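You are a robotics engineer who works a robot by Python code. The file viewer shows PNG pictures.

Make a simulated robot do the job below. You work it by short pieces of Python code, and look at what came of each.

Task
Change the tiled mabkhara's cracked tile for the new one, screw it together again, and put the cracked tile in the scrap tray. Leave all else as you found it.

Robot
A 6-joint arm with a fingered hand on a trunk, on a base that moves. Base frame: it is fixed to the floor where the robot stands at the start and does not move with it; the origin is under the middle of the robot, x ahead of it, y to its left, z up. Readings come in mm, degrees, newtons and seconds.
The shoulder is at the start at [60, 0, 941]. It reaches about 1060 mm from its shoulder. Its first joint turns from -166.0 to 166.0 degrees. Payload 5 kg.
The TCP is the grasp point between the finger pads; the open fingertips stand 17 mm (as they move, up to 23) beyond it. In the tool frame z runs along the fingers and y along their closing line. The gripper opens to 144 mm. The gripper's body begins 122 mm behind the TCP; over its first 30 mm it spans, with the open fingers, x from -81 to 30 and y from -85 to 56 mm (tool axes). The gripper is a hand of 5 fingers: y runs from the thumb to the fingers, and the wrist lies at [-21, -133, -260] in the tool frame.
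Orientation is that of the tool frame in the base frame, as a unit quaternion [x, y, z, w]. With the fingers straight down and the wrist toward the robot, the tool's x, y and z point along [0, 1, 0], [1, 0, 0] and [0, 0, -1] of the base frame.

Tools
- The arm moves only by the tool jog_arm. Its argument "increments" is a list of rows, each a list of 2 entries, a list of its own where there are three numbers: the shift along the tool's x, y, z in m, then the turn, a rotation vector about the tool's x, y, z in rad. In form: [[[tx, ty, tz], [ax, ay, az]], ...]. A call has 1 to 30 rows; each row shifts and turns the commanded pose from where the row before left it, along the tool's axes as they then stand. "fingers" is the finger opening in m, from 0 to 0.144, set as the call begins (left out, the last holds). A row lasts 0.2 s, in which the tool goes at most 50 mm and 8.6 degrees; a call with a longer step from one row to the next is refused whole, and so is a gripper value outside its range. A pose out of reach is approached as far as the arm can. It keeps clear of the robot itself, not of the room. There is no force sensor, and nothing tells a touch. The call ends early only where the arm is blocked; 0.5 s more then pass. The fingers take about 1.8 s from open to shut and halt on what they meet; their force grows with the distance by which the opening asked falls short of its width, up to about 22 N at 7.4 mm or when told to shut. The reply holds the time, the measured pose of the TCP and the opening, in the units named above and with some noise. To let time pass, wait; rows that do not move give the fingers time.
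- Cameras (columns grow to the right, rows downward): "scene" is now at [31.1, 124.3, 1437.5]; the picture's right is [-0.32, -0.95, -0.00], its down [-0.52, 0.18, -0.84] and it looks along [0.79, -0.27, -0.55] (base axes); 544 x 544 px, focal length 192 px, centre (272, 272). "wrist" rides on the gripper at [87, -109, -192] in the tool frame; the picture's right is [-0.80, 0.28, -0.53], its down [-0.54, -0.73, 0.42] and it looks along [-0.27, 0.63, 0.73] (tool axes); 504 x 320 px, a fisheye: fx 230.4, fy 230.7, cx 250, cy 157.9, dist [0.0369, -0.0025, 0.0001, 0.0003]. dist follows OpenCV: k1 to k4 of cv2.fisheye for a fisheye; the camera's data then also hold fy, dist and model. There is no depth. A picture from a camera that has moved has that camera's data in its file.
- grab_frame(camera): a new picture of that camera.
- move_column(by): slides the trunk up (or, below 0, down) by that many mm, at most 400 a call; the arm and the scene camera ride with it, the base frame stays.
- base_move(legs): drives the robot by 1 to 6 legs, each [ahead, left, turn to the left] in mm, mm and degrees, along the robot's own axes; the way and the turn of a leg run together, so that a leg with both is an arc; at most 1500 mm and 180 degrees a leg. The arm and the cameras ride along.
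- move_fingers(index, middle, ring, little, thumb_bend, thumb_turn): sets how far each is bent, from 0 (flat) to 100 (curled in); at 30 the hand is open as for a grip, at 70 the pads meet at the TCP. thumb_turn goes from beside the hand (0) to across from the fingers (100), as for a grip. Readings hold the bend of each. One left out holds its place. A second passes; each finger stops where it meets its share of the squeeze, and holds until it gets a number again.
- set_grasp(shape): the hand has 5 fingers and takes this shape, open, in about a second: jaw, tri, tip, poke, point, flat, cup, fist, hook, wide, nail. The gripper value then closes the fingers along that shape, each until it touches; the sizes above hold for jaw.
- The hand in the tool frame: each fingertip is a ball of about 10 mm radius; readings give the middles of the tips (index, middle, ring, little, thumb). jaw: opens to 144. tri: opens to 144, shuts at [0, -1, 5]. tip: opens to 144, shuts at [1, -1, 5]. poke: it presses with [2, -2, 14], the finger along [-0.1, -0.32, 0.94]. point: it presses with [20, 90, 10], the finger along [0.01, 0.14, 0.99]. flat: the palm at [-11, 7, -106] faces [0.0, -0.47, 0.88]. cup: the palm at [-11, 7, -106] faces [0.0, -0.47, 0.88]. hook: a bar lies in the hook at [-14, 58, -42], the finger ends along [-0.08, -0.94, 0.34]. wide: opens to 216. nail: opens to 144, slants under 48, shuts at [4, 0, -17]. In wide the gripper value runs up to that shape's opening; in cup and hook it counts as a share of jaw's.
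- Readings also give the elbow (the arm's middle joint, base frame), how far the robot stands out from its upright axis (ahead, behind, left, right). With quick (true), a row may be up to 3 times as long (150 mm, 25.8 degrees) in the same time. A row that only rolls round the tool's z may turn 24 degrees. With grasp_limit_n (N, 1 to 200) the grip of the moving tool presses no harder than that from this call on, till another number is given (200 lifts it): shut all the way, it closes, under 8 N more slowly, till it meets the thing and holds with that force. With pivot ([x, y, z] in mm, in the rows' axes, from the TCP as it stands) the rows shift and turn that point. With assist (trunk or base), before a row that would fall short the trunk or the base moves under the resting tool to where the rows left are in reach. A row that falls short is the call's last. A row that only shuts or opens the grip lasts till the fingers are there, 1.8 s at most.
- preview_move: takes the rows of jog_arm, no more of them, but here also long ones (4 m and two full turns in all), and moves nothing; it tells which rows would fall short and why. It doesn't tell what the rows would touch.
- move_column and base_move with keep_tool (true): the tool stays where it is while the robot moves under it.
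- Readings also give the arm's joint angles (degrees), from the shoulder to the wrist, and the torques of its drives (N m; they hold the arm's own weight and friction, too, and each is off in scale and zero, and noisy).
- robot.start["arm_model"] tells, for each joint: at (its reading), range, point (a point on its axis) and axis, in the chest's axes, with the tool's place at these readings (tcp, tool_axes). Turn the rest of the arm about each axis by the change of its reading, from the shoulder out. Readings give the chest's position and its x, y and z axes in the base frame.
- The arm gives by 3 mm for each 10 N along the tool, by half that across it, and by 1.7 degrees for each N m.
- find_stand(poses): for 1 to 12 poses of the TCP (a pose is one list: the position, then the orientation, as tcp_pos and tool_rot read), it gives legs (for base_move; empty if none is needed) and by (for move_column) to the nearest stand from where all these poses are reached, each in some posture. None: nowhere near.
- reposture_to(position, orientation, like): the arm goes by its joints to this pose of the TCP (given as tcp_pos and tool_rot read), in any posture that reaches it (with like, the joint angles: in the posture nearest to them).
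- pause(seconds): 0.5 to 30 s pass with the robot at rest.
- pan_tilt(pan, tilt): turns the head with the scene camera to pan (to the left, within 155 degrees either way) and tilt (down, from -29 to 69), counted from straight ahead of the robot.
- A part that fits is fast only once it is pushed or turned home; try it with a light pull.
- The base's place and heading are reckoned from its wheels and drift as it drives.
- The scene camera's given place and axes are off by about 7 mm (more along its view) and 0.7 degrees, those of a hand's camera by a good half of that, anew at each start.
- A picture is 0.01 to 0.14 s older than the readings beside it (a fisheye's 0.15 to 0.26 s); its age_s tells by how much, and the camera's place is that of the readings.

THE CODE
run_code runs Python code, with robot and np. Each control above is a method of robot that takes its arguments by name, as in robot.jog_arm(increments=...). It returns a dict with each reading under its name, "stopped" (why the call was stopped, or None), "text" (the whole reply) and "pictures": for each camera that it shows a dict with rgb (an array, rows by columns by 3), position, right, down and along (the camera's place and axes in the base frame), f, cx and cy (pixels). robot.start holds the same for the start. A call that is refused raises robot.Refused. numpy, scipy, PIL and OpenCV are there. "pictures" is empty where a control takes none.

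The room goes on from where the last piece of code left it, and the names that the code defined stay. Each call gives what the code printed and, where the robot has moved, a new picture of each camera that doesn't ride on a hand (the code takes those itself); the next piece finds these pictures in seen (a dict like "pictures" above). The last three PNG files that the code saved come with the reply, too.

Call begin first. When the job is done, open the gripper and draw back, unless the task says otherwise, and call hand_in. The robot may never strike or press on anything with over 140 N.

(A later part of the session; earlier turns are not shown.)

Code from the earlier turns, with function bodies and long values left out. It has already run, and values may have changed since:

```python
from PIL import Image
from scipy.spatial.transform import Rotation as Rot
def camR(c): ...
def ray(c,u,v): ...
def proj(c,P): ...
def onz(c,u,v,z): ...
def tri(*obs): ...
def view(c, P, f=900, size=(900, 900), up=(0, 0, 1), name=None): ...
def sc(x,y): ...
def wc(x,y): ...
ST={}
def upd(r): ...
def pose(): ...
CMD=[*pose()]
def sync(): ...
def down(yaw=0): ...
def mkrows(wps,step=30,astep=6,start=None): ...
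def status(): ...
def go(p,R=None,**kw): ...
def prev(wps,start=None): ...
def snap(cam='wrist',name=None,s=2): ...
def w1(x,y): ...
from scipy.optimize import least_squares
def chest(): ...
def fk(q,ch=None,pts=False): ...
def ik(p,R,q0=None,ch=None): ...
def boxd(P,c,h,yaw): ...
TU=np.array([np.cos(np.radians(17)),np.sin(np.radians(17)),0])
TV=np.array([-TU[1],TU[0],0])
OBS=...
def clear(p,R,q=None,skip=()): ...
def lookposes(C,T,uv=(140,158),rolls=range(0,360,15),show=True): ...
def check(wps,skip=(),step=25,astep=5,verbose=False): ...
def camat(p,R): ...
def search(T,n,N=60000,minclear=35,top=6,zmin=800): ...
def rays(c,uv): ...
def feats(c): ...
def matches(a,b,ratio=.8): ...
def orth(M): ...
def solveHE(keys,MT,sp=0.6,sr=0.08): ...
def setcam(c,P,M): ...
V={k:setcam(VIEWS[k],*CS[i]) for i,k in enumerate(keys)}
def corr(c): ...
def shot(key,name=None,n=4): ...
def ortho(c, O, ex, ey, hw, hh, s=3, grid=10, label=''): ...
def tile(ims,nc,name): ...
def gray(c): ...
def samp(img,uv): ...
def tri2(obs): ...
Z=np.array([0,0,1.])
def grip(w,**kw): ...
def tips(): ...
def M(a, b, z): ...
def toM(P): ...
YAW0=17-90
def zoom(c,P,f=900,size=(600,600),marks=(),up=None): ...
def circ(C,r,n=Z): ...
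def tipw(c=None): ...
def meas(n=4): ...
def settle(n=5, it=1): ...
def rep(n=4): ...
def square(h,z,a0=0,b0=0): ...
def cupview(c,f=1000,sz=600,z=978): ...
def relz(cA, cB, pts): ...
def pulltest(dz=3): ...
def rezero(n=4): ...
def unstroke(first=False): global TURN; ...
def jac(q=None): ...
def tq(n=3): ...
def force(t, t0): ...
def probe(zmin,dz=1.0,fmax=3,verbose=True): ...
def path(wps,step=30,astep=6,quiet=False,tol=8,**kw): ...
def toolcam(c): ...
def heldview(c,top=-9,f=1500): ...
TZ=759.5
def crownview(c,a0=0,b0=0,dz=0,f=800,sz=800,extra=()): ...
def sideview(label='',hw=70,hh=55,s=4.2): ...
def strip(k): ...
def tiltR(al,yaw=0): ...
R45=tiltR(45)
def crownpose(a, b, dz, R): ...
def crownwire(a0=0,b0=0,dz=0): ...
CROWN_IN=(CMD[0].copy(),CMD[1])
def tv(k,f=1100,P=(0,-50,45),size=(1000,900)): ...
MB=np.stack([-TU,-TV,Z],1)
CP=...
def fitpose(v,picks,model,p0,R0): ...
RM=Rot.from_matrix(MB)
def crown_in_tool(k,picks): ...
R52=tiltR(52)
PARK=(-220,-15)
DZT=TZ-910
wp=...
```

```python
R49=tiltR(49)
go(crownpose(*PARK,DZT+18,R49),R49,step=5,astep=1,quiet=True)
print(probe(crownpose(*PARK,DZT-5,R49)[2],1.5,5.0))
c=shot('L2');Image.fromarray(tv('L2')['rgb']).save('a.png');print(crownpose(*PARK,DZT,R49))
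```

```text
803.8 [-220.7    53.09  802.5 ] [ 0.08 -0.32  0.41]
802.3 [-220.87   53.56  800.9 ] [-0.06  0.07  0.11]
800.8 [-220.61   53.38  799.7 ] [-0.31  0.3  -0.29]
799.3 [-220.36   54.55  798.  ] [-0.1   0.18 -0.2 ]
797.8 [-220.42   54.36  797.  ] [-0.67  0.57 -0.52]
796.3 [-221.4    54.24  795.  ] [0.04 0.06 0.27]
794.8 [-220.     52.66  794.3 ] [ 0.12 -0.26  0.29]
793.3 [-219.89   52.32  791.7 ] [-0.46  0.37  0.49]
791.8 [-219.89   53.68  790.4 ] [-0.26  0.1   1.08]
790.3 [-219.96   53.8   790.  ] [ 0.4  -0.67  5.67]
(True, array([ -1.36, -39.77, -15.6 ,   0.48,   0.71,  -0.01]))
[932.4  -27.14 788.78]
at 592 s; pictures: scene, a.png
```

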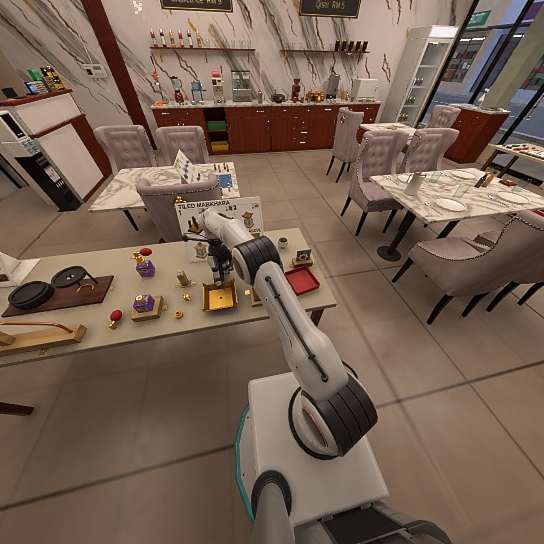

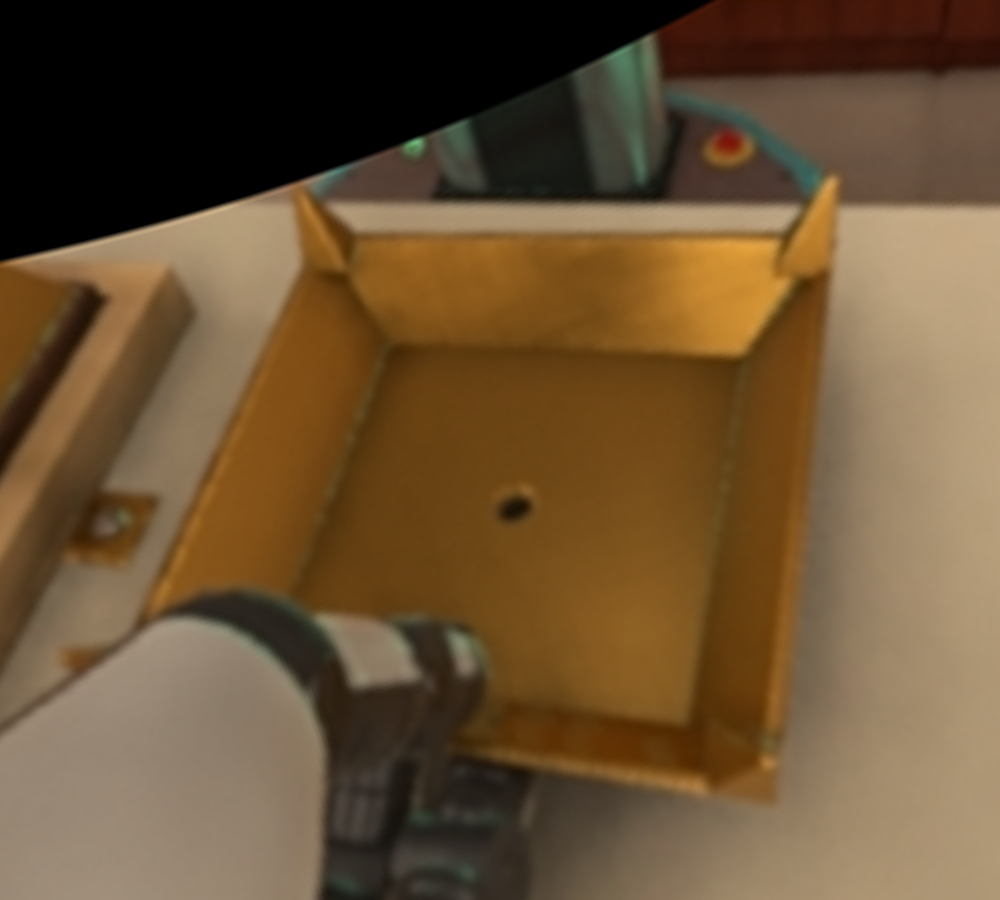

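```python
go(CMD[0]+Z*1,quiet=True);t0=tq()
grip(18);upd(robot.pause(seconds=.7));print(force(tq(),t0));PARKPOSE=(CMD[0].copy(),CMD[1]);cA=shot('L3')
wd=MB@np.array([0,np.sin(np.radians(40)),np.cos(np.radians(40))])
go(CMD[0]+wd*30,step=4,quiet=True);cB=shot('L4')
go(CMD[0]+Z*60,step=15,quiet=True)
go(M(-200,20,1000),down(YAW0),quiet=True)
r=upd(robot.move_column(by=-87,keep_tool=True));print(r['stopped'],r['chest position']);status()
cC=shot('L5')
tile([zoom(c,M(*PARK,780),800,(600,600),crownwire(PARK[0]-1,PARK[1],DZT)) for c in (cA,cB,cC)],3,'a.png')
```

```text
[ 0.73 -4.57 12.08]
None [493.1, 497.4, 944.4]
t 606.1 tcp [905.4  -2.7 999.7] err [ 1.47 -0.29 -0.3 ] rot err [ 0.06  0.36 -0.32] w 20.2 J [-30.7, 2.6, 0.0, 97.7, -39.0, 57.5, 25.3] stop None
at 607 s; pictures: scene, a.png
```

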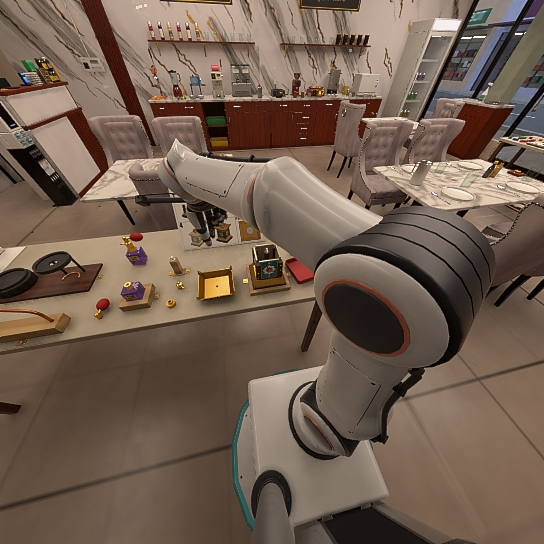

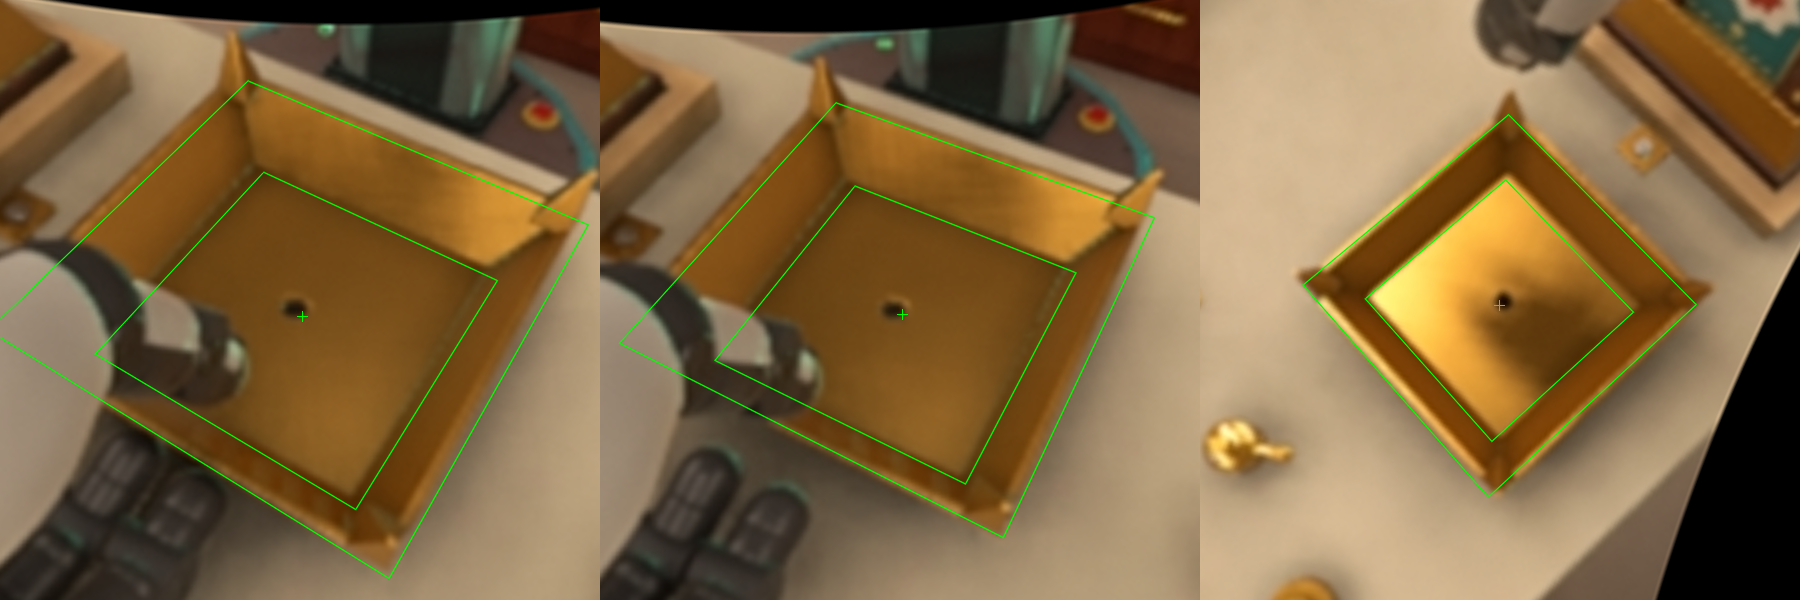

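```python
OBS['mab']=(M(0,0,846),(60,60,87),17);OBS['crown']=(M(*PARK,785),(75,75,27),17)
plan=[('N0',0,(87,65),960),('N1',0,(87,-20),965),('N2',35,(110,-20),965),('N3',-40,(60,10),965),('N4',0,(10,20),970)]
for k,yaw,(a,b),z in plan:
    wp=[(M(a,b,z+15),down(YAW0+yaw)),(M(a,b,z),None)]
    if check(wp)>10:
        path(wp,quiet=True);c=shot(k);print(k,toM(c['position']))
tile([ortho(V[k],M(0,0,917),-TU,-TV,70,70,4,grid=10,label=k) for k in ['N0','N1','N2','N3','N4','L5']],3,'a.png')
```

```text
worst (11, 'mab', array([ 643., -129.,  960.])) max dq 4.7 end q [  7.   2.   0. 105.  -3.  43. -24.]
N0 [   4.22  -44.34 1147.28]
worst (16, 'mab', array([ 636., -109.,  965.])) max dq 3.6 end q [  8. -12.   0. 118.  -2.  44. -26.]
N1 [   1.21 -130.11 1149.58]
worst (16, 'mab', array([596., -55., 965.])) max dq 10.6 end q [ 20.  -2.   0. 108.  18.  67. -90.]
N2 [ 102.64 -157.09 1150.08]
worst (16, 'mab', array([652., -69., 965.])) max dq 11.4 end q [ -9.  -5.   0. 111. -51.  62.  48.]
N3 [ -74.99  -21.31 1150.18]
worst (18, 'mab', array([658., -68., 967.])) max dq 7.8 end q [ -4.  -7.   0. 112. -14.  44.  -7.]
N4 [ -74.95  -88.51 1155.98]
at 622 s; pictures: scene, a.png
```

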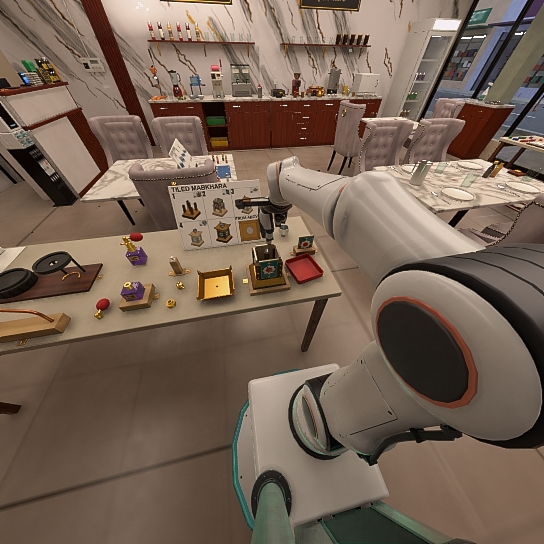

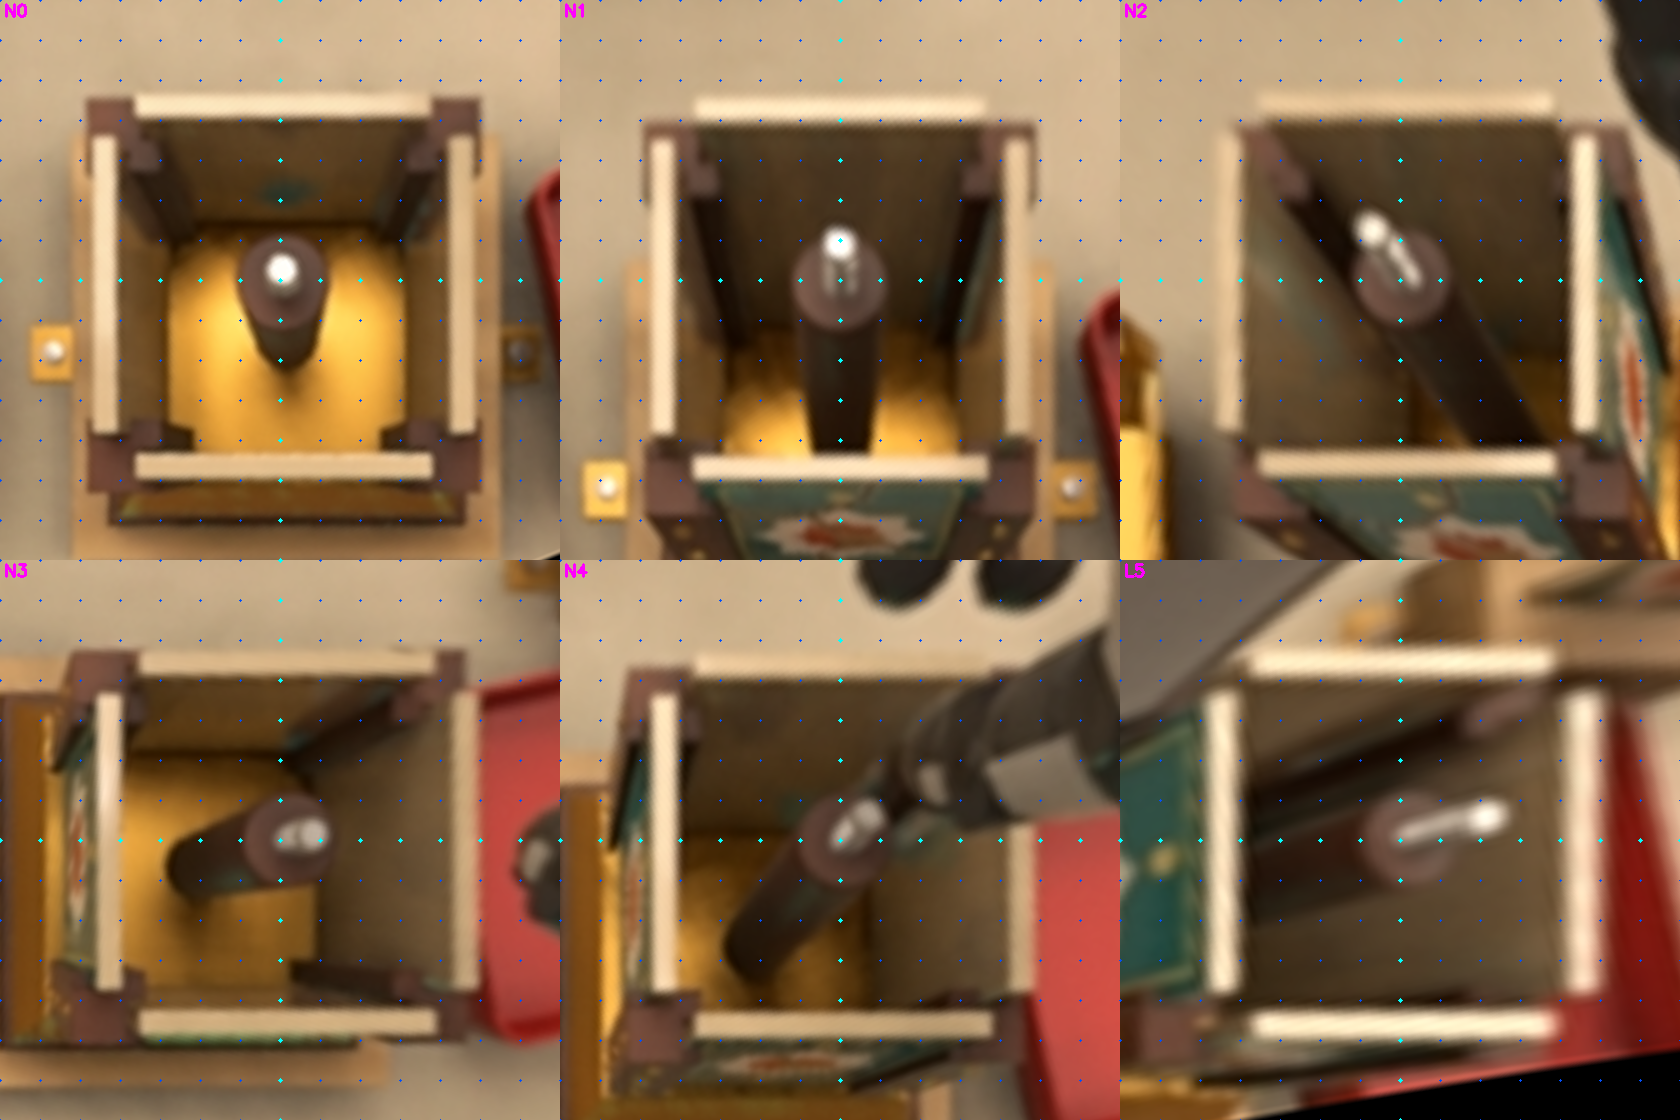

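```python
TA,TB=0.9,-46.0
def tilewire(a,b,ztop,yaw=0,h=100):
    R=Rot.from_euler('z',yaw,degrees=True)
    f=lambda x,y,z: M(a,b,ztop+z)+R.apply(MB@[x,y,0])
    return [np.array([f(-37.2,-3,0),f(37.2,-3,0),f(37.2,3,0),f(-37.2,3,0),f(-37.2,-3,0),f(-37.2,-3,-h),f(37.2,-3,-h),f(37.2,-3,0)])]
grip(19)
go(M(TA,TB+.4,960),down(YAW0),quiet=True)
es=[]
for z in (955,950,945,940,936):
    go(M(TA,TB+.4,z),quiet=True);es.append(pose()[0]-CMD[0])
e=np.mean(es,0);print('mean err',e@MB,np.degrees((pose()[1]*CMD[1].inv()).as_rotvec()));CMD[0]=CMD[0]+e
go(M(TA,TB+.4,936),quiet=True)
c=shot('O0')
Image.fromarray(zoom(c,M(0,-35,910),1500,(1000,1000),tilewire(TA,TB,917)+list(tipw()[[0,1,4]]))).save('a.png');tips()
```

```text
mean err [-0.88  0.17 -0.68] [-0.03  0.23 -0.2 ]
tri 20.6 [65.0, 65.0, 95.0, 96.0, 64.0, 100.0] [[11.4, 19.0, 6.0], [-13.4, 19.6, 5.2], [-35.3, -9.5, -79.1], [-51.7, -11.9, -87.2], [0.1, -20.9, 4.0]]
at 627 s; pictures: scene, a.png
```

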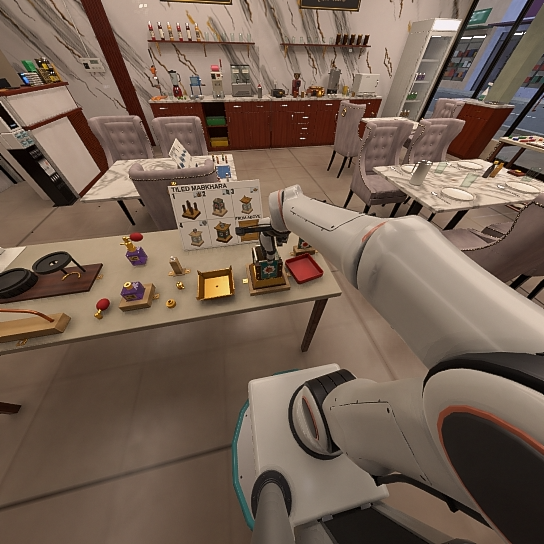

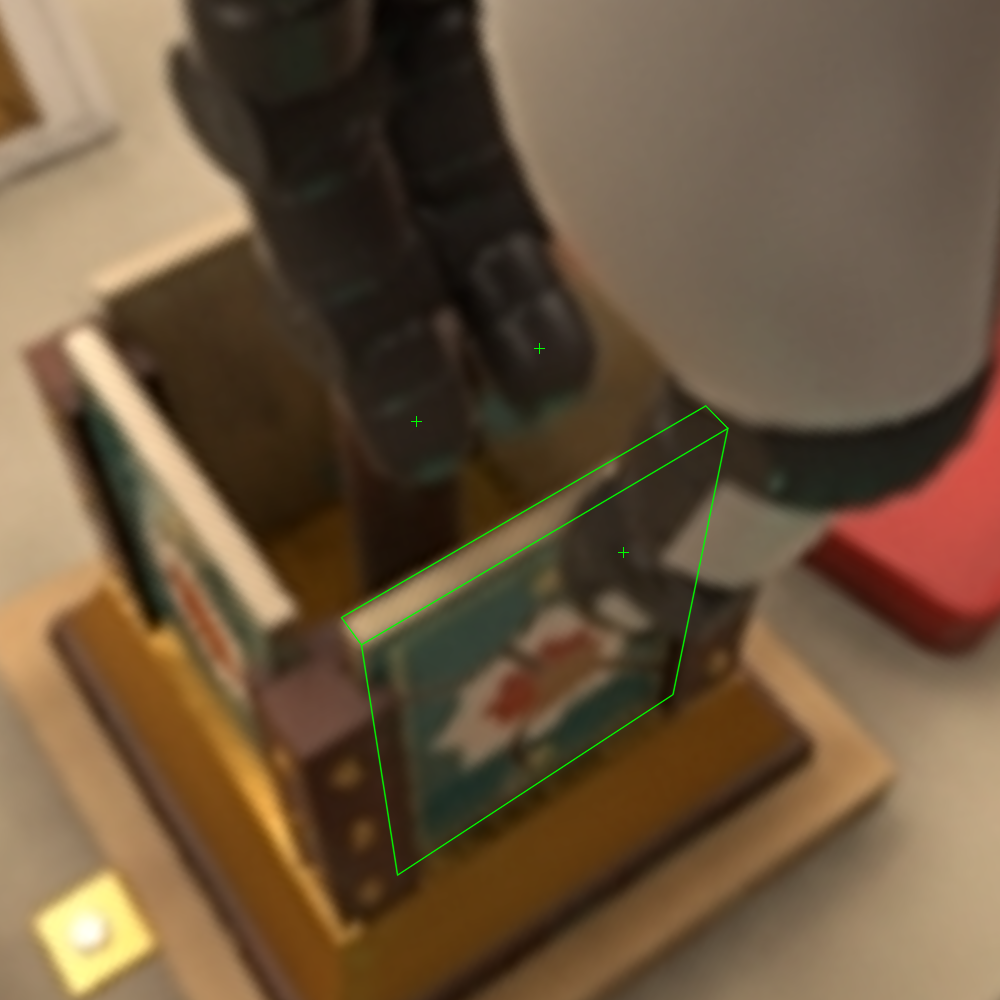

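```python
t0=tq()
for z in (928,922,918,914):
    go(M(TA,TB+.4,z),step=3,quiet=True);F=force(tq(1),t0);print(z,toM(ST['tcp_pos']),F)
    if np.linalg.norm(F)>4: break
else:
    t0=tq();cA=shot('O1');grip(0,grasp_limit_n=14);upd(robot.pause(seconds=1));rep(1);print(force(tq(),t0));cB=shot('O2')
    TILE_IN=(CMD[0].copy(),CMD[1])
    tile([zoom(c,M(0,-40,890),1100,(750,750),tilewire(TA,TB,917)) for c in (cA,cB)],2,'a.png')
```

```text
928 [  1.17 -45.49 929.6 ] [2.83 0.02 1.17]
922 [  1.73 -45.03 922.9 ] [ 3.79 -1.16  1.9 ]
at 631 s; pictures: scene
```

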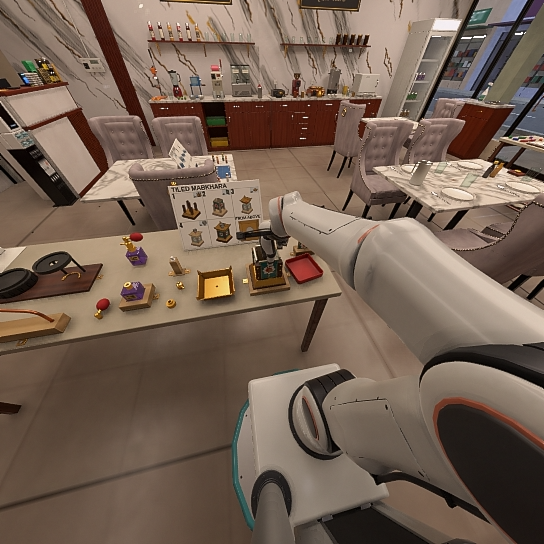

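```python
print(t0,tq());tips()
c=shot('O1');t0=tq()
for z in (920,918,916,914):
    go(M(TA,TB+.4,z),step=3,quiet=True);t=tq(2);F=force(t,t0);print(z,toM(ST['tcp_pos']),F,t-t0)
    if np.linalg.norm(F)>4: break
cA=shot('O1b');tips()
tile([zoom(c_,M(0,-30,910),1300,(750,750),tilewire(TA,TB,917)) for c_ in (c,cA)],2,'a.png')
```

```text
[ -1.33 -13.82 -17.86  -0.05  -2.05   0.09] [ -3.4  -12.9  -17.32   0.61  -1.96   0.11]
tri 20.5 [65.0, 65.0, 95.0, 96.0, 64.0, 100.0] [[11.4, 19.0, 6.0], [-11.7, 19.9, 5.8], [-35.3, -9.5, -79.1], [-51.7, -11.9, -87.2], [0.1, -20.9, 4.0]]
920 [  2.66 -45.42 920.  ] [-0.26  0.2   0.24] [ 0.14  0.05  0.31  0.03 -0.09  0.  ]
918 [  0.93 -44.58 921.6 ] [ 0.77 -0.79  3.17] [-0.37  1.43  1.43  0.04  0.08 -0.01]
916 [  0.86 -45.81 919.6 ] [ 1.28 -1.85  5.46] [-0.53  2.52  2.2   0.14  0.2   0.07]
tri 20.6 [65.0, 65.0, 95.0, 96.0, 64.0, 100.0] [[11.4, 19.0, 6.0], [-12.2, 19.2, 5.3], [-35.3, -9.5, -79.1], [-51.7, -11.9, -87.2], [0.1, -20.9, 4.0]]
at 640 s; pictures: scene, a.png
```

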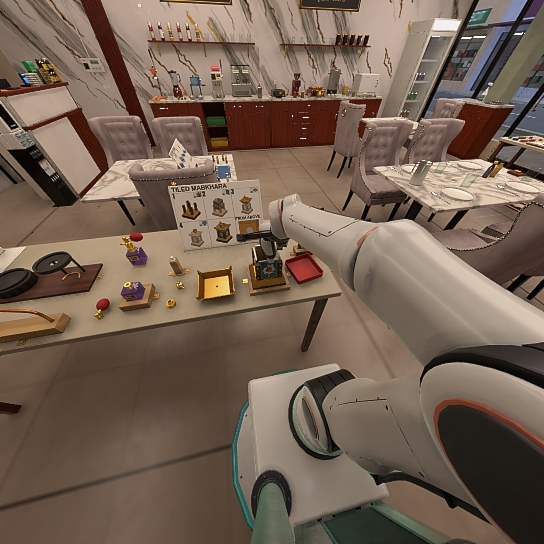

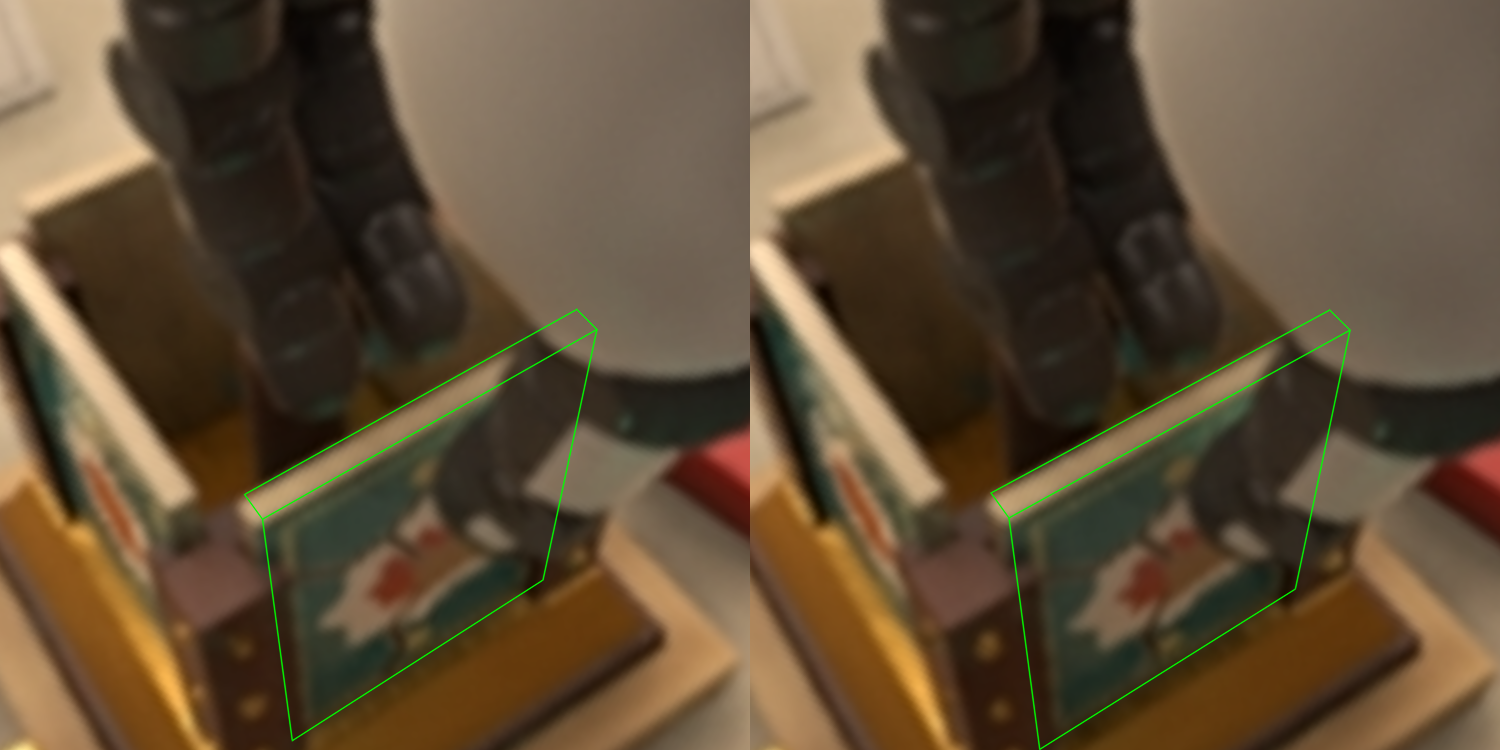

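```python
go(M(TA,TB+.4,924),step=3,quiet=True);grip(11);tips()
go(M(TA,TB-.3,922),step=3,quiet=True);t0=tq()
for z in (920,918,916,915,914):
    go(M(TA,TB-.3,z),step=3,quiet=True);t=tq(2);F=force(t,t0);print(z,toM(ST['tcp_pos']),F,t-t0)
    if F[2]>2.5: break
cA=shot('O1b');tips()
Image.fromarray(zoom(cA,M(0,-30,910),1500,(900,900),tilewire(TA,TB,917))).save('a.png')
```

```text
tri 12.3 [69.0, 68.0, 96.0, 97.0, 67.0, 100.0] [[11.7, 14.4, 5.2], [-11.9, 14.0, 5.0], [-35.2, -9.4, -79.5], [-51.8, -12.0, -88.8], [0.0, -12.9, 3.3]]
920 [  2.   -45.85 921.2 ] [ 0.08 -1.11  2.19] [ 0.05  1.08  0.65  0.05  0.15 -0.09]
918 [  1.27 -45.83 919.9 ] [1.16 0.7  2.63] [-0.58  1.29  1.58  0.23  0.53 -0.12]
tri 10.1 [66.0, 67.0, 95.0, 96.0, 67.0, 100.0] [[11.3, 14.9, 5.3], [-13.3, 14.5, 5.9], [-35.1, -9.5, -77.6], [-50.3, -11.8, -87.5], [0.0, -17.0, 4.9]]
at 649 s; pictures: scene, a.png
```

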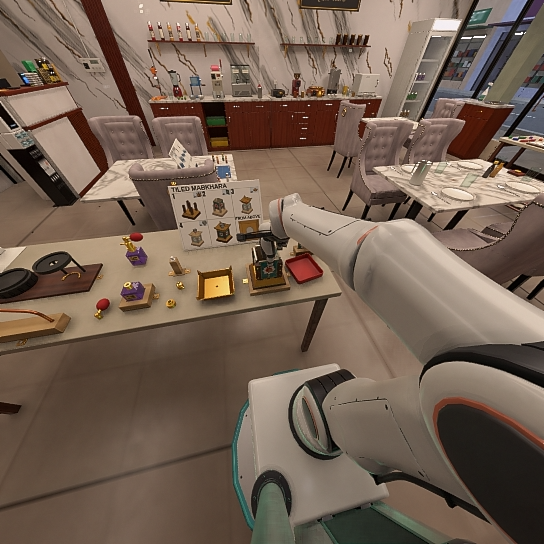

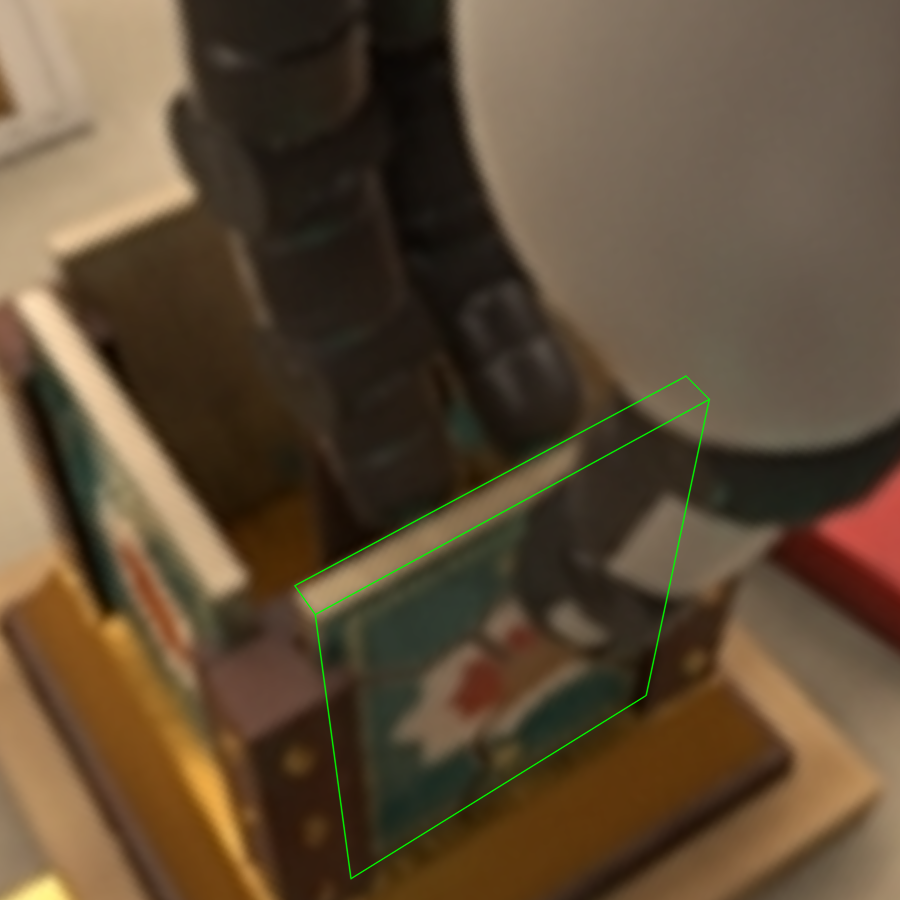

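```python
go(M(TA,TB-.3,945),step=3,quiet=True);print(tq())
cp,cR=chest()
for h in (0,-50,-100):
    for al in (0,-10,-15,-20):
        for z in (912,1030):
            q,e=ik(M(TA,TB,z),tiltR(al),None,(cp+Z*h,cR));print(h,al,z,q.round(),round(e,1))
```

```text
[ -1.33 -13.59 -17.88  -0.06  -2.07   0.08]
0 0 912 [ -6. -15.   0. 128. -14.  35.  -1.] 0.0
0 0 1030 [ -5. -18.   0. 114. -18.  55.  -9.] 0.0
0 -10 912 [ -6. -21.   0. 137. -17.  21.  10.] 0.0
0 -10 1030 [ -6. -25.   0. 123. -17.  41.  -2.] 0.0
0 -15 912 [ -7. -23.   0. 141. -26.  13.  22.] 0.0
0 -15 1030 [ -7. -28.   0. 128. -17.  34.   2.] 0.0
0 -20 912 [ -7. -25.   0. 145. -56.   7.  56.] 0.0
0 -20 1030 [ -7. -31.   0. 132. -19.  27.   8.] 0.0
-50 0 912 [ -5. -17.   0. 122. -16.  44.  -4.] 0.0
-50 0 1030 [ -5. -18.   0. 106. -20.  64. -12.] 0.0
-50 -10 912 [ -6. -24.   0. 131. -16.  30.   4.] 0.0
-50 -10 1030 [ -6. -25.   0. 116. -18.  49.  -5.] 0.0
-50 -15 912 [ -7. -27.   0. 136. -19.  22.  10.] 0.0
-50 -15 1030 [ -6. -28.   0. 121. -18.  42.  -2.] 0.0
-50 -20 912 [ -7. -29.   0. 140. -26.  15.  21.] 0.0
-50 -20 1030 [ -7. -32.   0. 125. -19.  35.   3.] 0.0
-100 0 912 [ -5. -18.   0. 116. -18.  52.  -8.] 0.0
-100 0 1030 [ -5. -16.   0.  98. -23.  72. -15.] 0.0
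-100 -10 912 [ -6. -25.   0. 125. -17.  38.  -1.] 0.0
-100 -10 1030 [ -6. -24.   0. 108. -20.  57.  -9.] 0.0
-100 -15 912 [ -7. -28.   0. 130. -17.  31.   4.] 0.0
-100 -15 1030 [ -6. -28.   0. 113. -19.  50.  -5.] 0.0
-100 -20 912 [ -7. -31.   0. 134. -20.  24.  11.] 0.0
-100 -20 1030 [ -7. -31.   0. 118. -19.  42.  -1.] 0.0
at 652 s; pictures: scene
```

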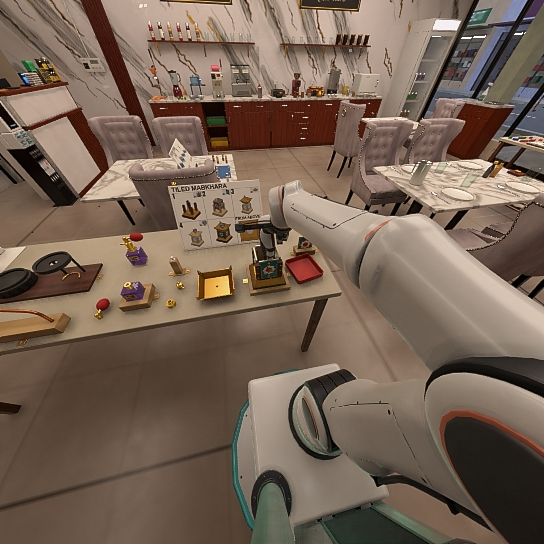

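```python
go(M(TA,TB,975),step=10,quiet=True)
r=upd(robot.move_column(by=-80,keep_tool=True));print(r['stopped'],r['chest position']);status()
PIN=np.array([0,-0.8,4.7])
def pinchpose(a,b,z,R): return M(a,b,z)-R.apply(PIN)
Rm12=tiltR(-12)
grip(14);upd(robot.pause(seconds=.7));tips()
es=[];rs=[]
for z in (960,955,950,945,940):
    go(pinchpose(TA,TB,z,Rm12),Rm12,astep=3,quiet=True);es.append(pose()[0]-CMD[0]);rs.append((pose()[1]*CMD[1].inv()).as_rotvec())
e=np.mean(es,0);rr=np.mean(rs,0);print('mean err',e@MB,np.degrees(rr)@MB);CMD[0]=CMD[0]+e;CMD[1]=Rot.from_rotvec(rr)*CMD[1]
go(pinchpose(TA,TB,932,Rm12),Rm12,quiet=True);t0=tq()
for z in (926,922,918,915,912,910,908):
    go(pinchpose(TA,TB,z,Rm12),step=3,quiet=True);t=tq(2);F=force(t,t0);print(z,toM(ST['tcp_pos']),F,t-t0)
    if F[2]>2.5: break
cA=shot('O1b');tips()
Image.fromarray(zoom(cA,M(0,-30,910),1500,(900,900),tilewire(TA,TB,917)+list(tipw()[[0,1,4]]))).save('a.png')
```

```text
None [492.0, 496.3, 866.1]
t 655.5 tcp [691.9   3.1 976.5] err [-0.61  1.13  1.5 ] rot err [-0.03  0.23 -0.2 ] w 9.0 J [-5.9, -18.1, 0.0, 110.4, -20.0, 59.5, -9.4] stop None
tri 11.7 [66.0, 66.0, 95.0, 96.0, 67.0, 100.0] [[11.0, 16.5, 5.2], [-11.9, 17.2, 6.4], [-35.1, -9.5, -77.6], [-50.3, -11.8, -87.5], [0.0, -18.1, 4.1]]
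mean err [-0.7  -1.3   2.26] [-1.07  0.01 -0.14]
926 [  1.39 -45.45 935.5 ] [-0.07  0.67 -0.37] [ 0.   -0.26  0.01  0.03 -0.02 -0.02]
922 [  0.52 -45.92 931.  ] [-0.01  0.94 -0.47] [-0.05 -0.33  0.04  0.02 -0.   -0.02]
918 [ -0.08 -47.51 926.6 ] [-0.16  1.09 -0.49] [ 0.02 -0.36  0.1   0.01 -0.01 -0.  ]
915 [  1.16 -47.58 923.4 ] [-0.1   0.83 -0.24] [ 0.01 -0.21  0.17  0.01 -0.01 -0.  ]
912 [  0.47 -47.78 919.7 ] [ 0.08 -0.12  0.08] [-0.03  0.06 -0.01  0.01  0.03 -0.  ]
910 [  0.75 -47.55 919.2 ] [-0.07  0.82 -0.42] [-0.01 -0.28  0.04  0.    0.    0.01]
908 [  1.45 -46.62 916.5 ] [-0.25  0.23 -0.08] [ 0.12 -0.07  0.05  0.01 -0.02 -0.01]
tri 11.7 [66.0, 66.0, 95.0, 96.0, 67.0, 100.0] [[11.0, 16.5, 5.2], [-11.9, 17.2, 6.4], [-35.1, -9.5, -77.6], [-50.3, -11.8, -87.5], [0.0, -18.1, 4.1]]
at 674 s; pictures: scene, a.png
```

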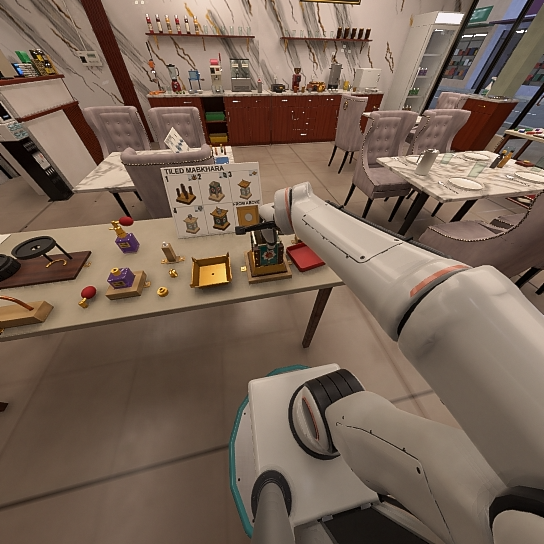

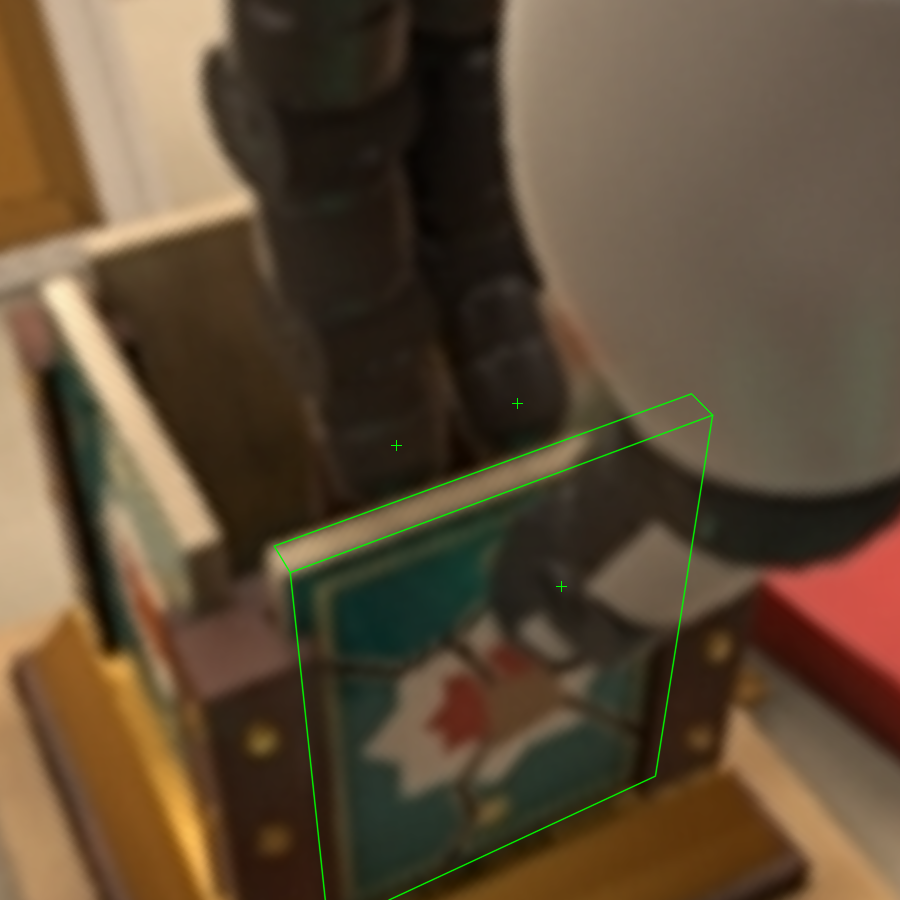

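```python
rep(2);print(ST['chest position'],ST['joint angles'])
for i in range(2):
    go(CMD[0]-Z*1.5,quiet=True);t=tq(2);F=force(t,t0);print(toM(ST['tcp_pos']),F)
    if F[2]>2: break
t0=tq();grip(0,grasp_limit_n=10);upd(robot.pause(seconds=1));rep(1);print(force(tq(),t0));cB=shot('O2')
TILE_IN=(CMD[0].copy(),CMD[1])
for dz in (2,3,5):
    go(CMD[0]+Z*dz,step=2,quiet=True);print(toM(ST['tcp_pos']),force(tq(2),t0))
cC=shot('O3')
tile([zoom(cB,M(0,-40,890),1100,(750,750),tilewire(TA,TB,917)),zoom(cC,M(0,-40,890),1100,(750,750),tilewire(TA,TB,927))],2,'a.png')
```

```text
M [  1.42 -46.71 916.4 ] err(a,b,z) [ 0.52 -0.52  3.64] rot [ 0.46  0.34 -0.14] w 11.7 tips [[11.0, 16.5, 5.2], [-11.9, 17.2, 6.4], [0.0, -18.1, 4.1]] tq [-1.37, -10.39, 1.94, -18.54, -0.11, -2.48, 0.1]
[491.9, 496.4, 866.0] [-6.6, -25.7, 0.0, 128.9, -17.7, 33.4, 3.3]
[  1.36 -46.91 916.7 ] [-0.15  1.35 -0.61]
[  1.8  -47.88 913.8 ] [-0.16  0.9  -0.41]
M [  2.1  -45.88 915.5 ] err(a,b,z) [1.2  0.32 5.74] rot [ 0.57  0.34 -0.25] w 3.5 tips [[12.1, 10.2, 5.8], [-12.8, 10.8, 5.9], [0.1, -12.4, 4.4]] tq [-1.42, -11.21, 1.94, -19.18, -0.09, -2.52, 0.11]
[ 0.17  0.74 -1.29]
[  1.06 -46.19 914.2 ] [ 0.52  1.81 -1.75]
[  1.89 -46.23 917.8 ] [-0.04 -0.05 -0.63]
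[  1.86 -46.64 923.1 ] [ 0.04 -0.49 -0.78]
at 690 s; pictures: scene, a.png
```

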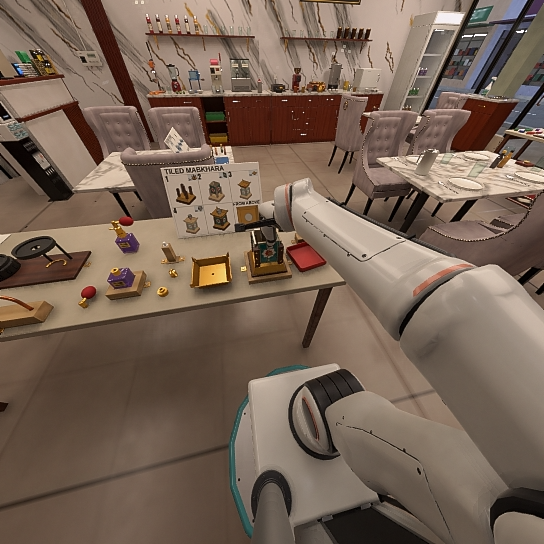

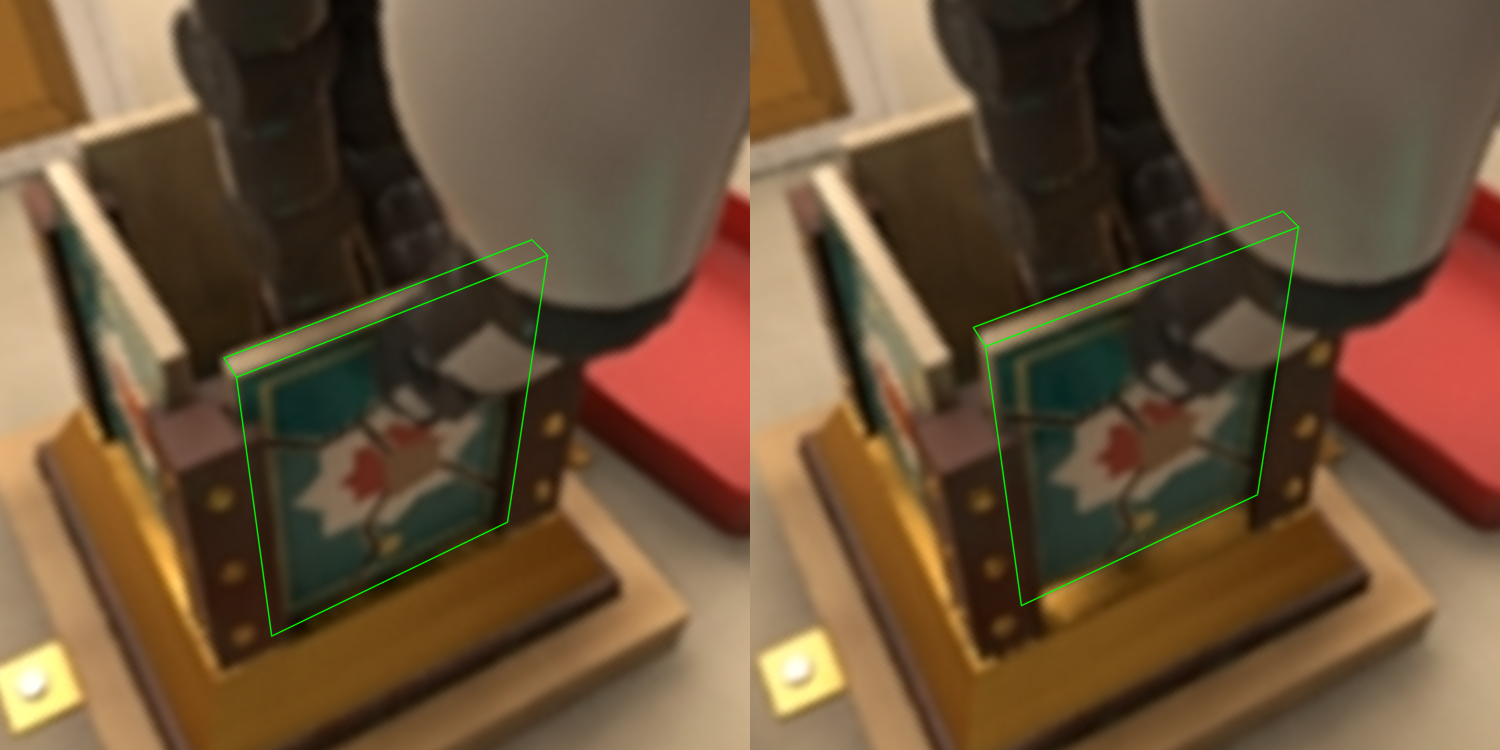

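```python
CMD[0]=CMD[0]+Z*3.5
go(CMD[0]+Z*10,step=2,quiet=True)
Rm3=tiltR(-3)
pin=CMD[0]+CMD[1].apply(PIN);print(toM(pin))
go(pin+Z*8-Rm3.apply(PIN),Rm3,step=1.5,astep=1,quiet=True);t0=tq();print(toM(ST['tcp_pos']))
ims=[];REF={}
for dz in (25,22,8,8,10):
    go(CMD[0]+Z*dz,step=3,quiet=True);F=force(tq(2),t0);h=CMD[0][2]+CMD[1].apply(PIN)[2]-908.5
    k='P%d'%round(h);c=shot(k);REF[k]=CMD[0].copy();print(k,toM(ST['tcp_pos']),F)
    ims.append(zoom(c,M(0,-45,870+h*.8),1100,(560,640),tilewire(TA,TB,917+h)))
    if F[2]<-6: break
tile(ims,3,'a.png')
```

```text
[  0.9 -46.  928.5]
[  0.33 -46.17 941.  ]
P53 [  1.57 -44.88 966.6 ] [ 0.18 -0.1   0.24]
P75 [  0.2  -46.97 988.5 ] [ 0.29 -0.49  0.33]
P83 [  1.53 -46.02 996.5 ] [-0.23 -0.71  0.65]
P91 [   1.62  -45.73 1004.7 ] [-0.   -0.32  0.3 ]
P101 [   0.78  -46.41 1014.9 ] [-0.17 -0.34  0.34]
at 710 s; pictures: scene, a.png
```

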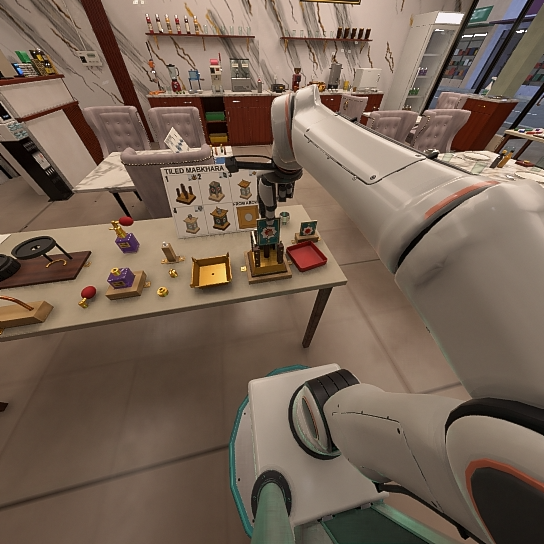

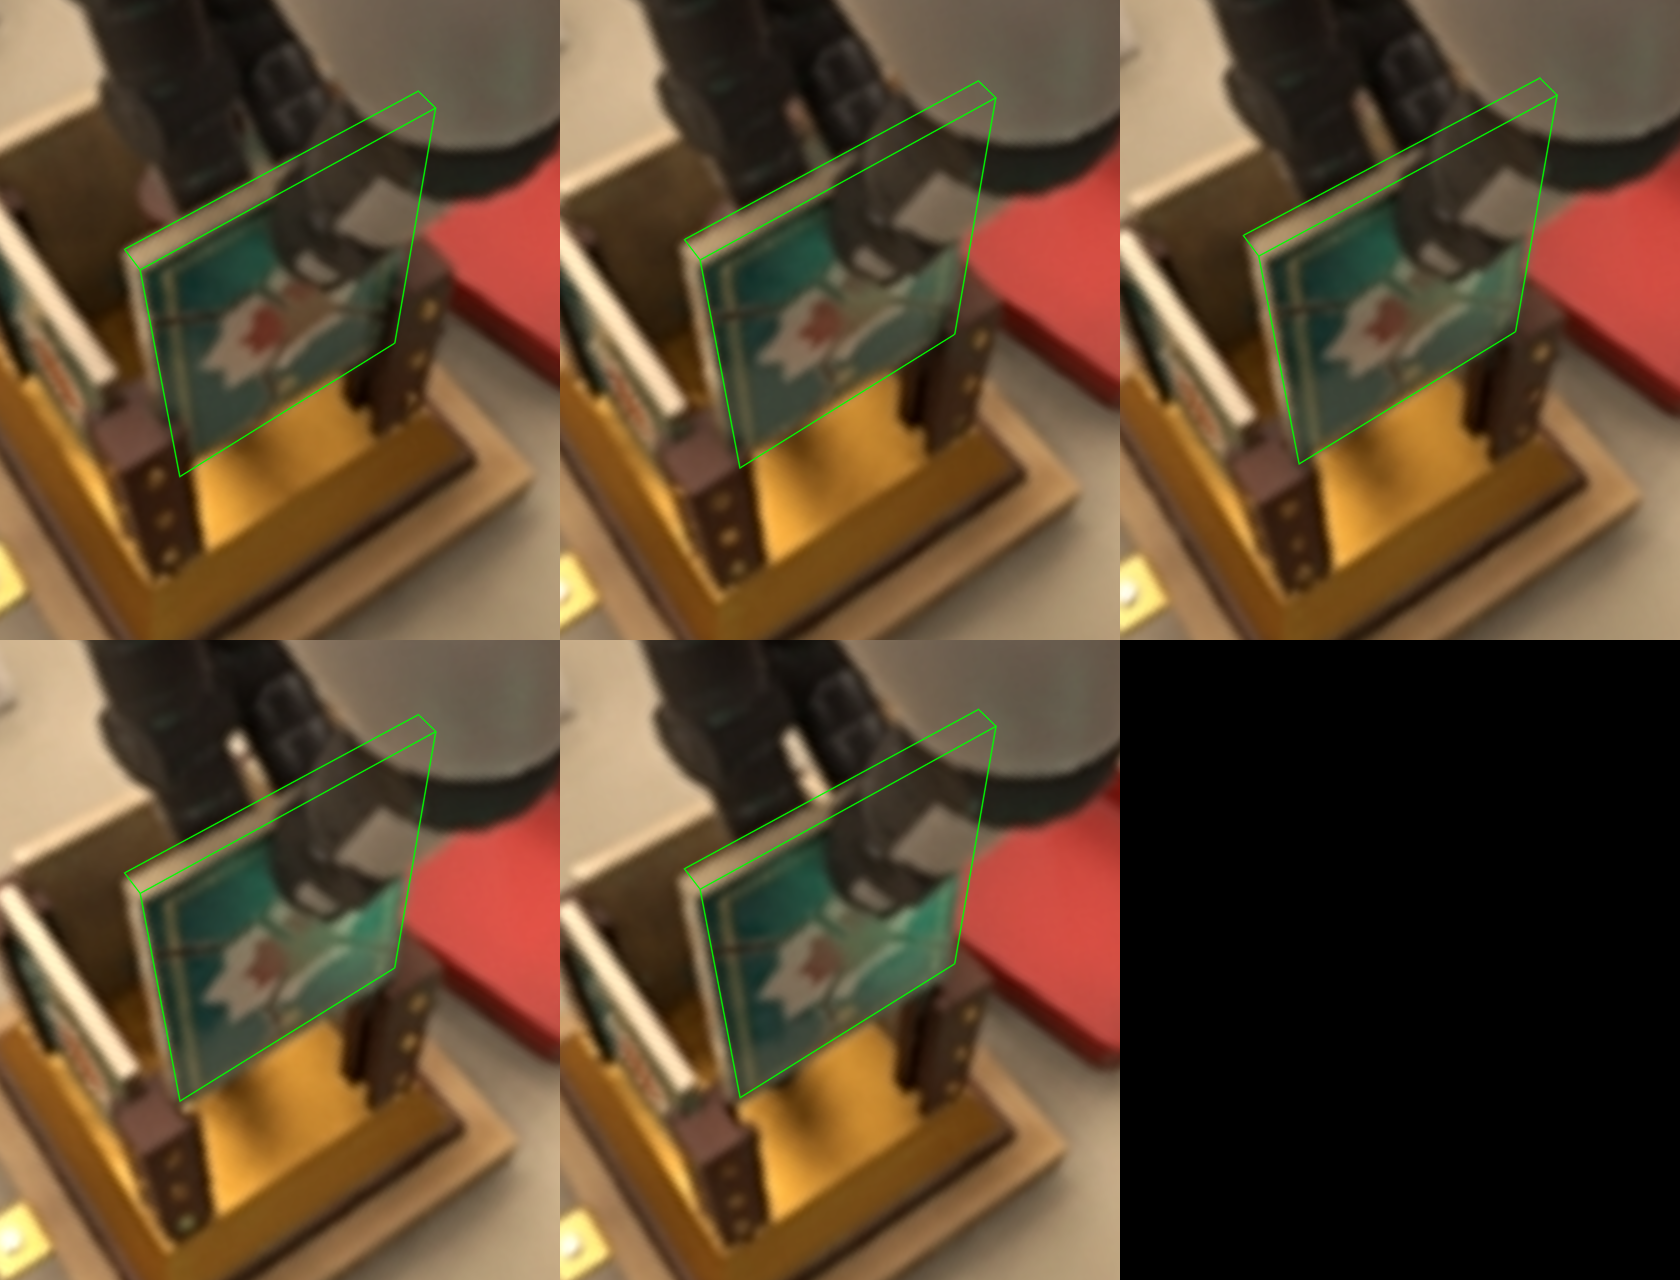

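```python
go(CMD[0]+Z*30,step=6,quiet=True)
tile([ortho(V[k],M(178,20,783),-TU,-TV,100,100,3,grid=10,label=k) for k in ['D2','C2','N2','D0']],2,'a.png')
```

```text
at 712 s; pictures: scene, a.png
```

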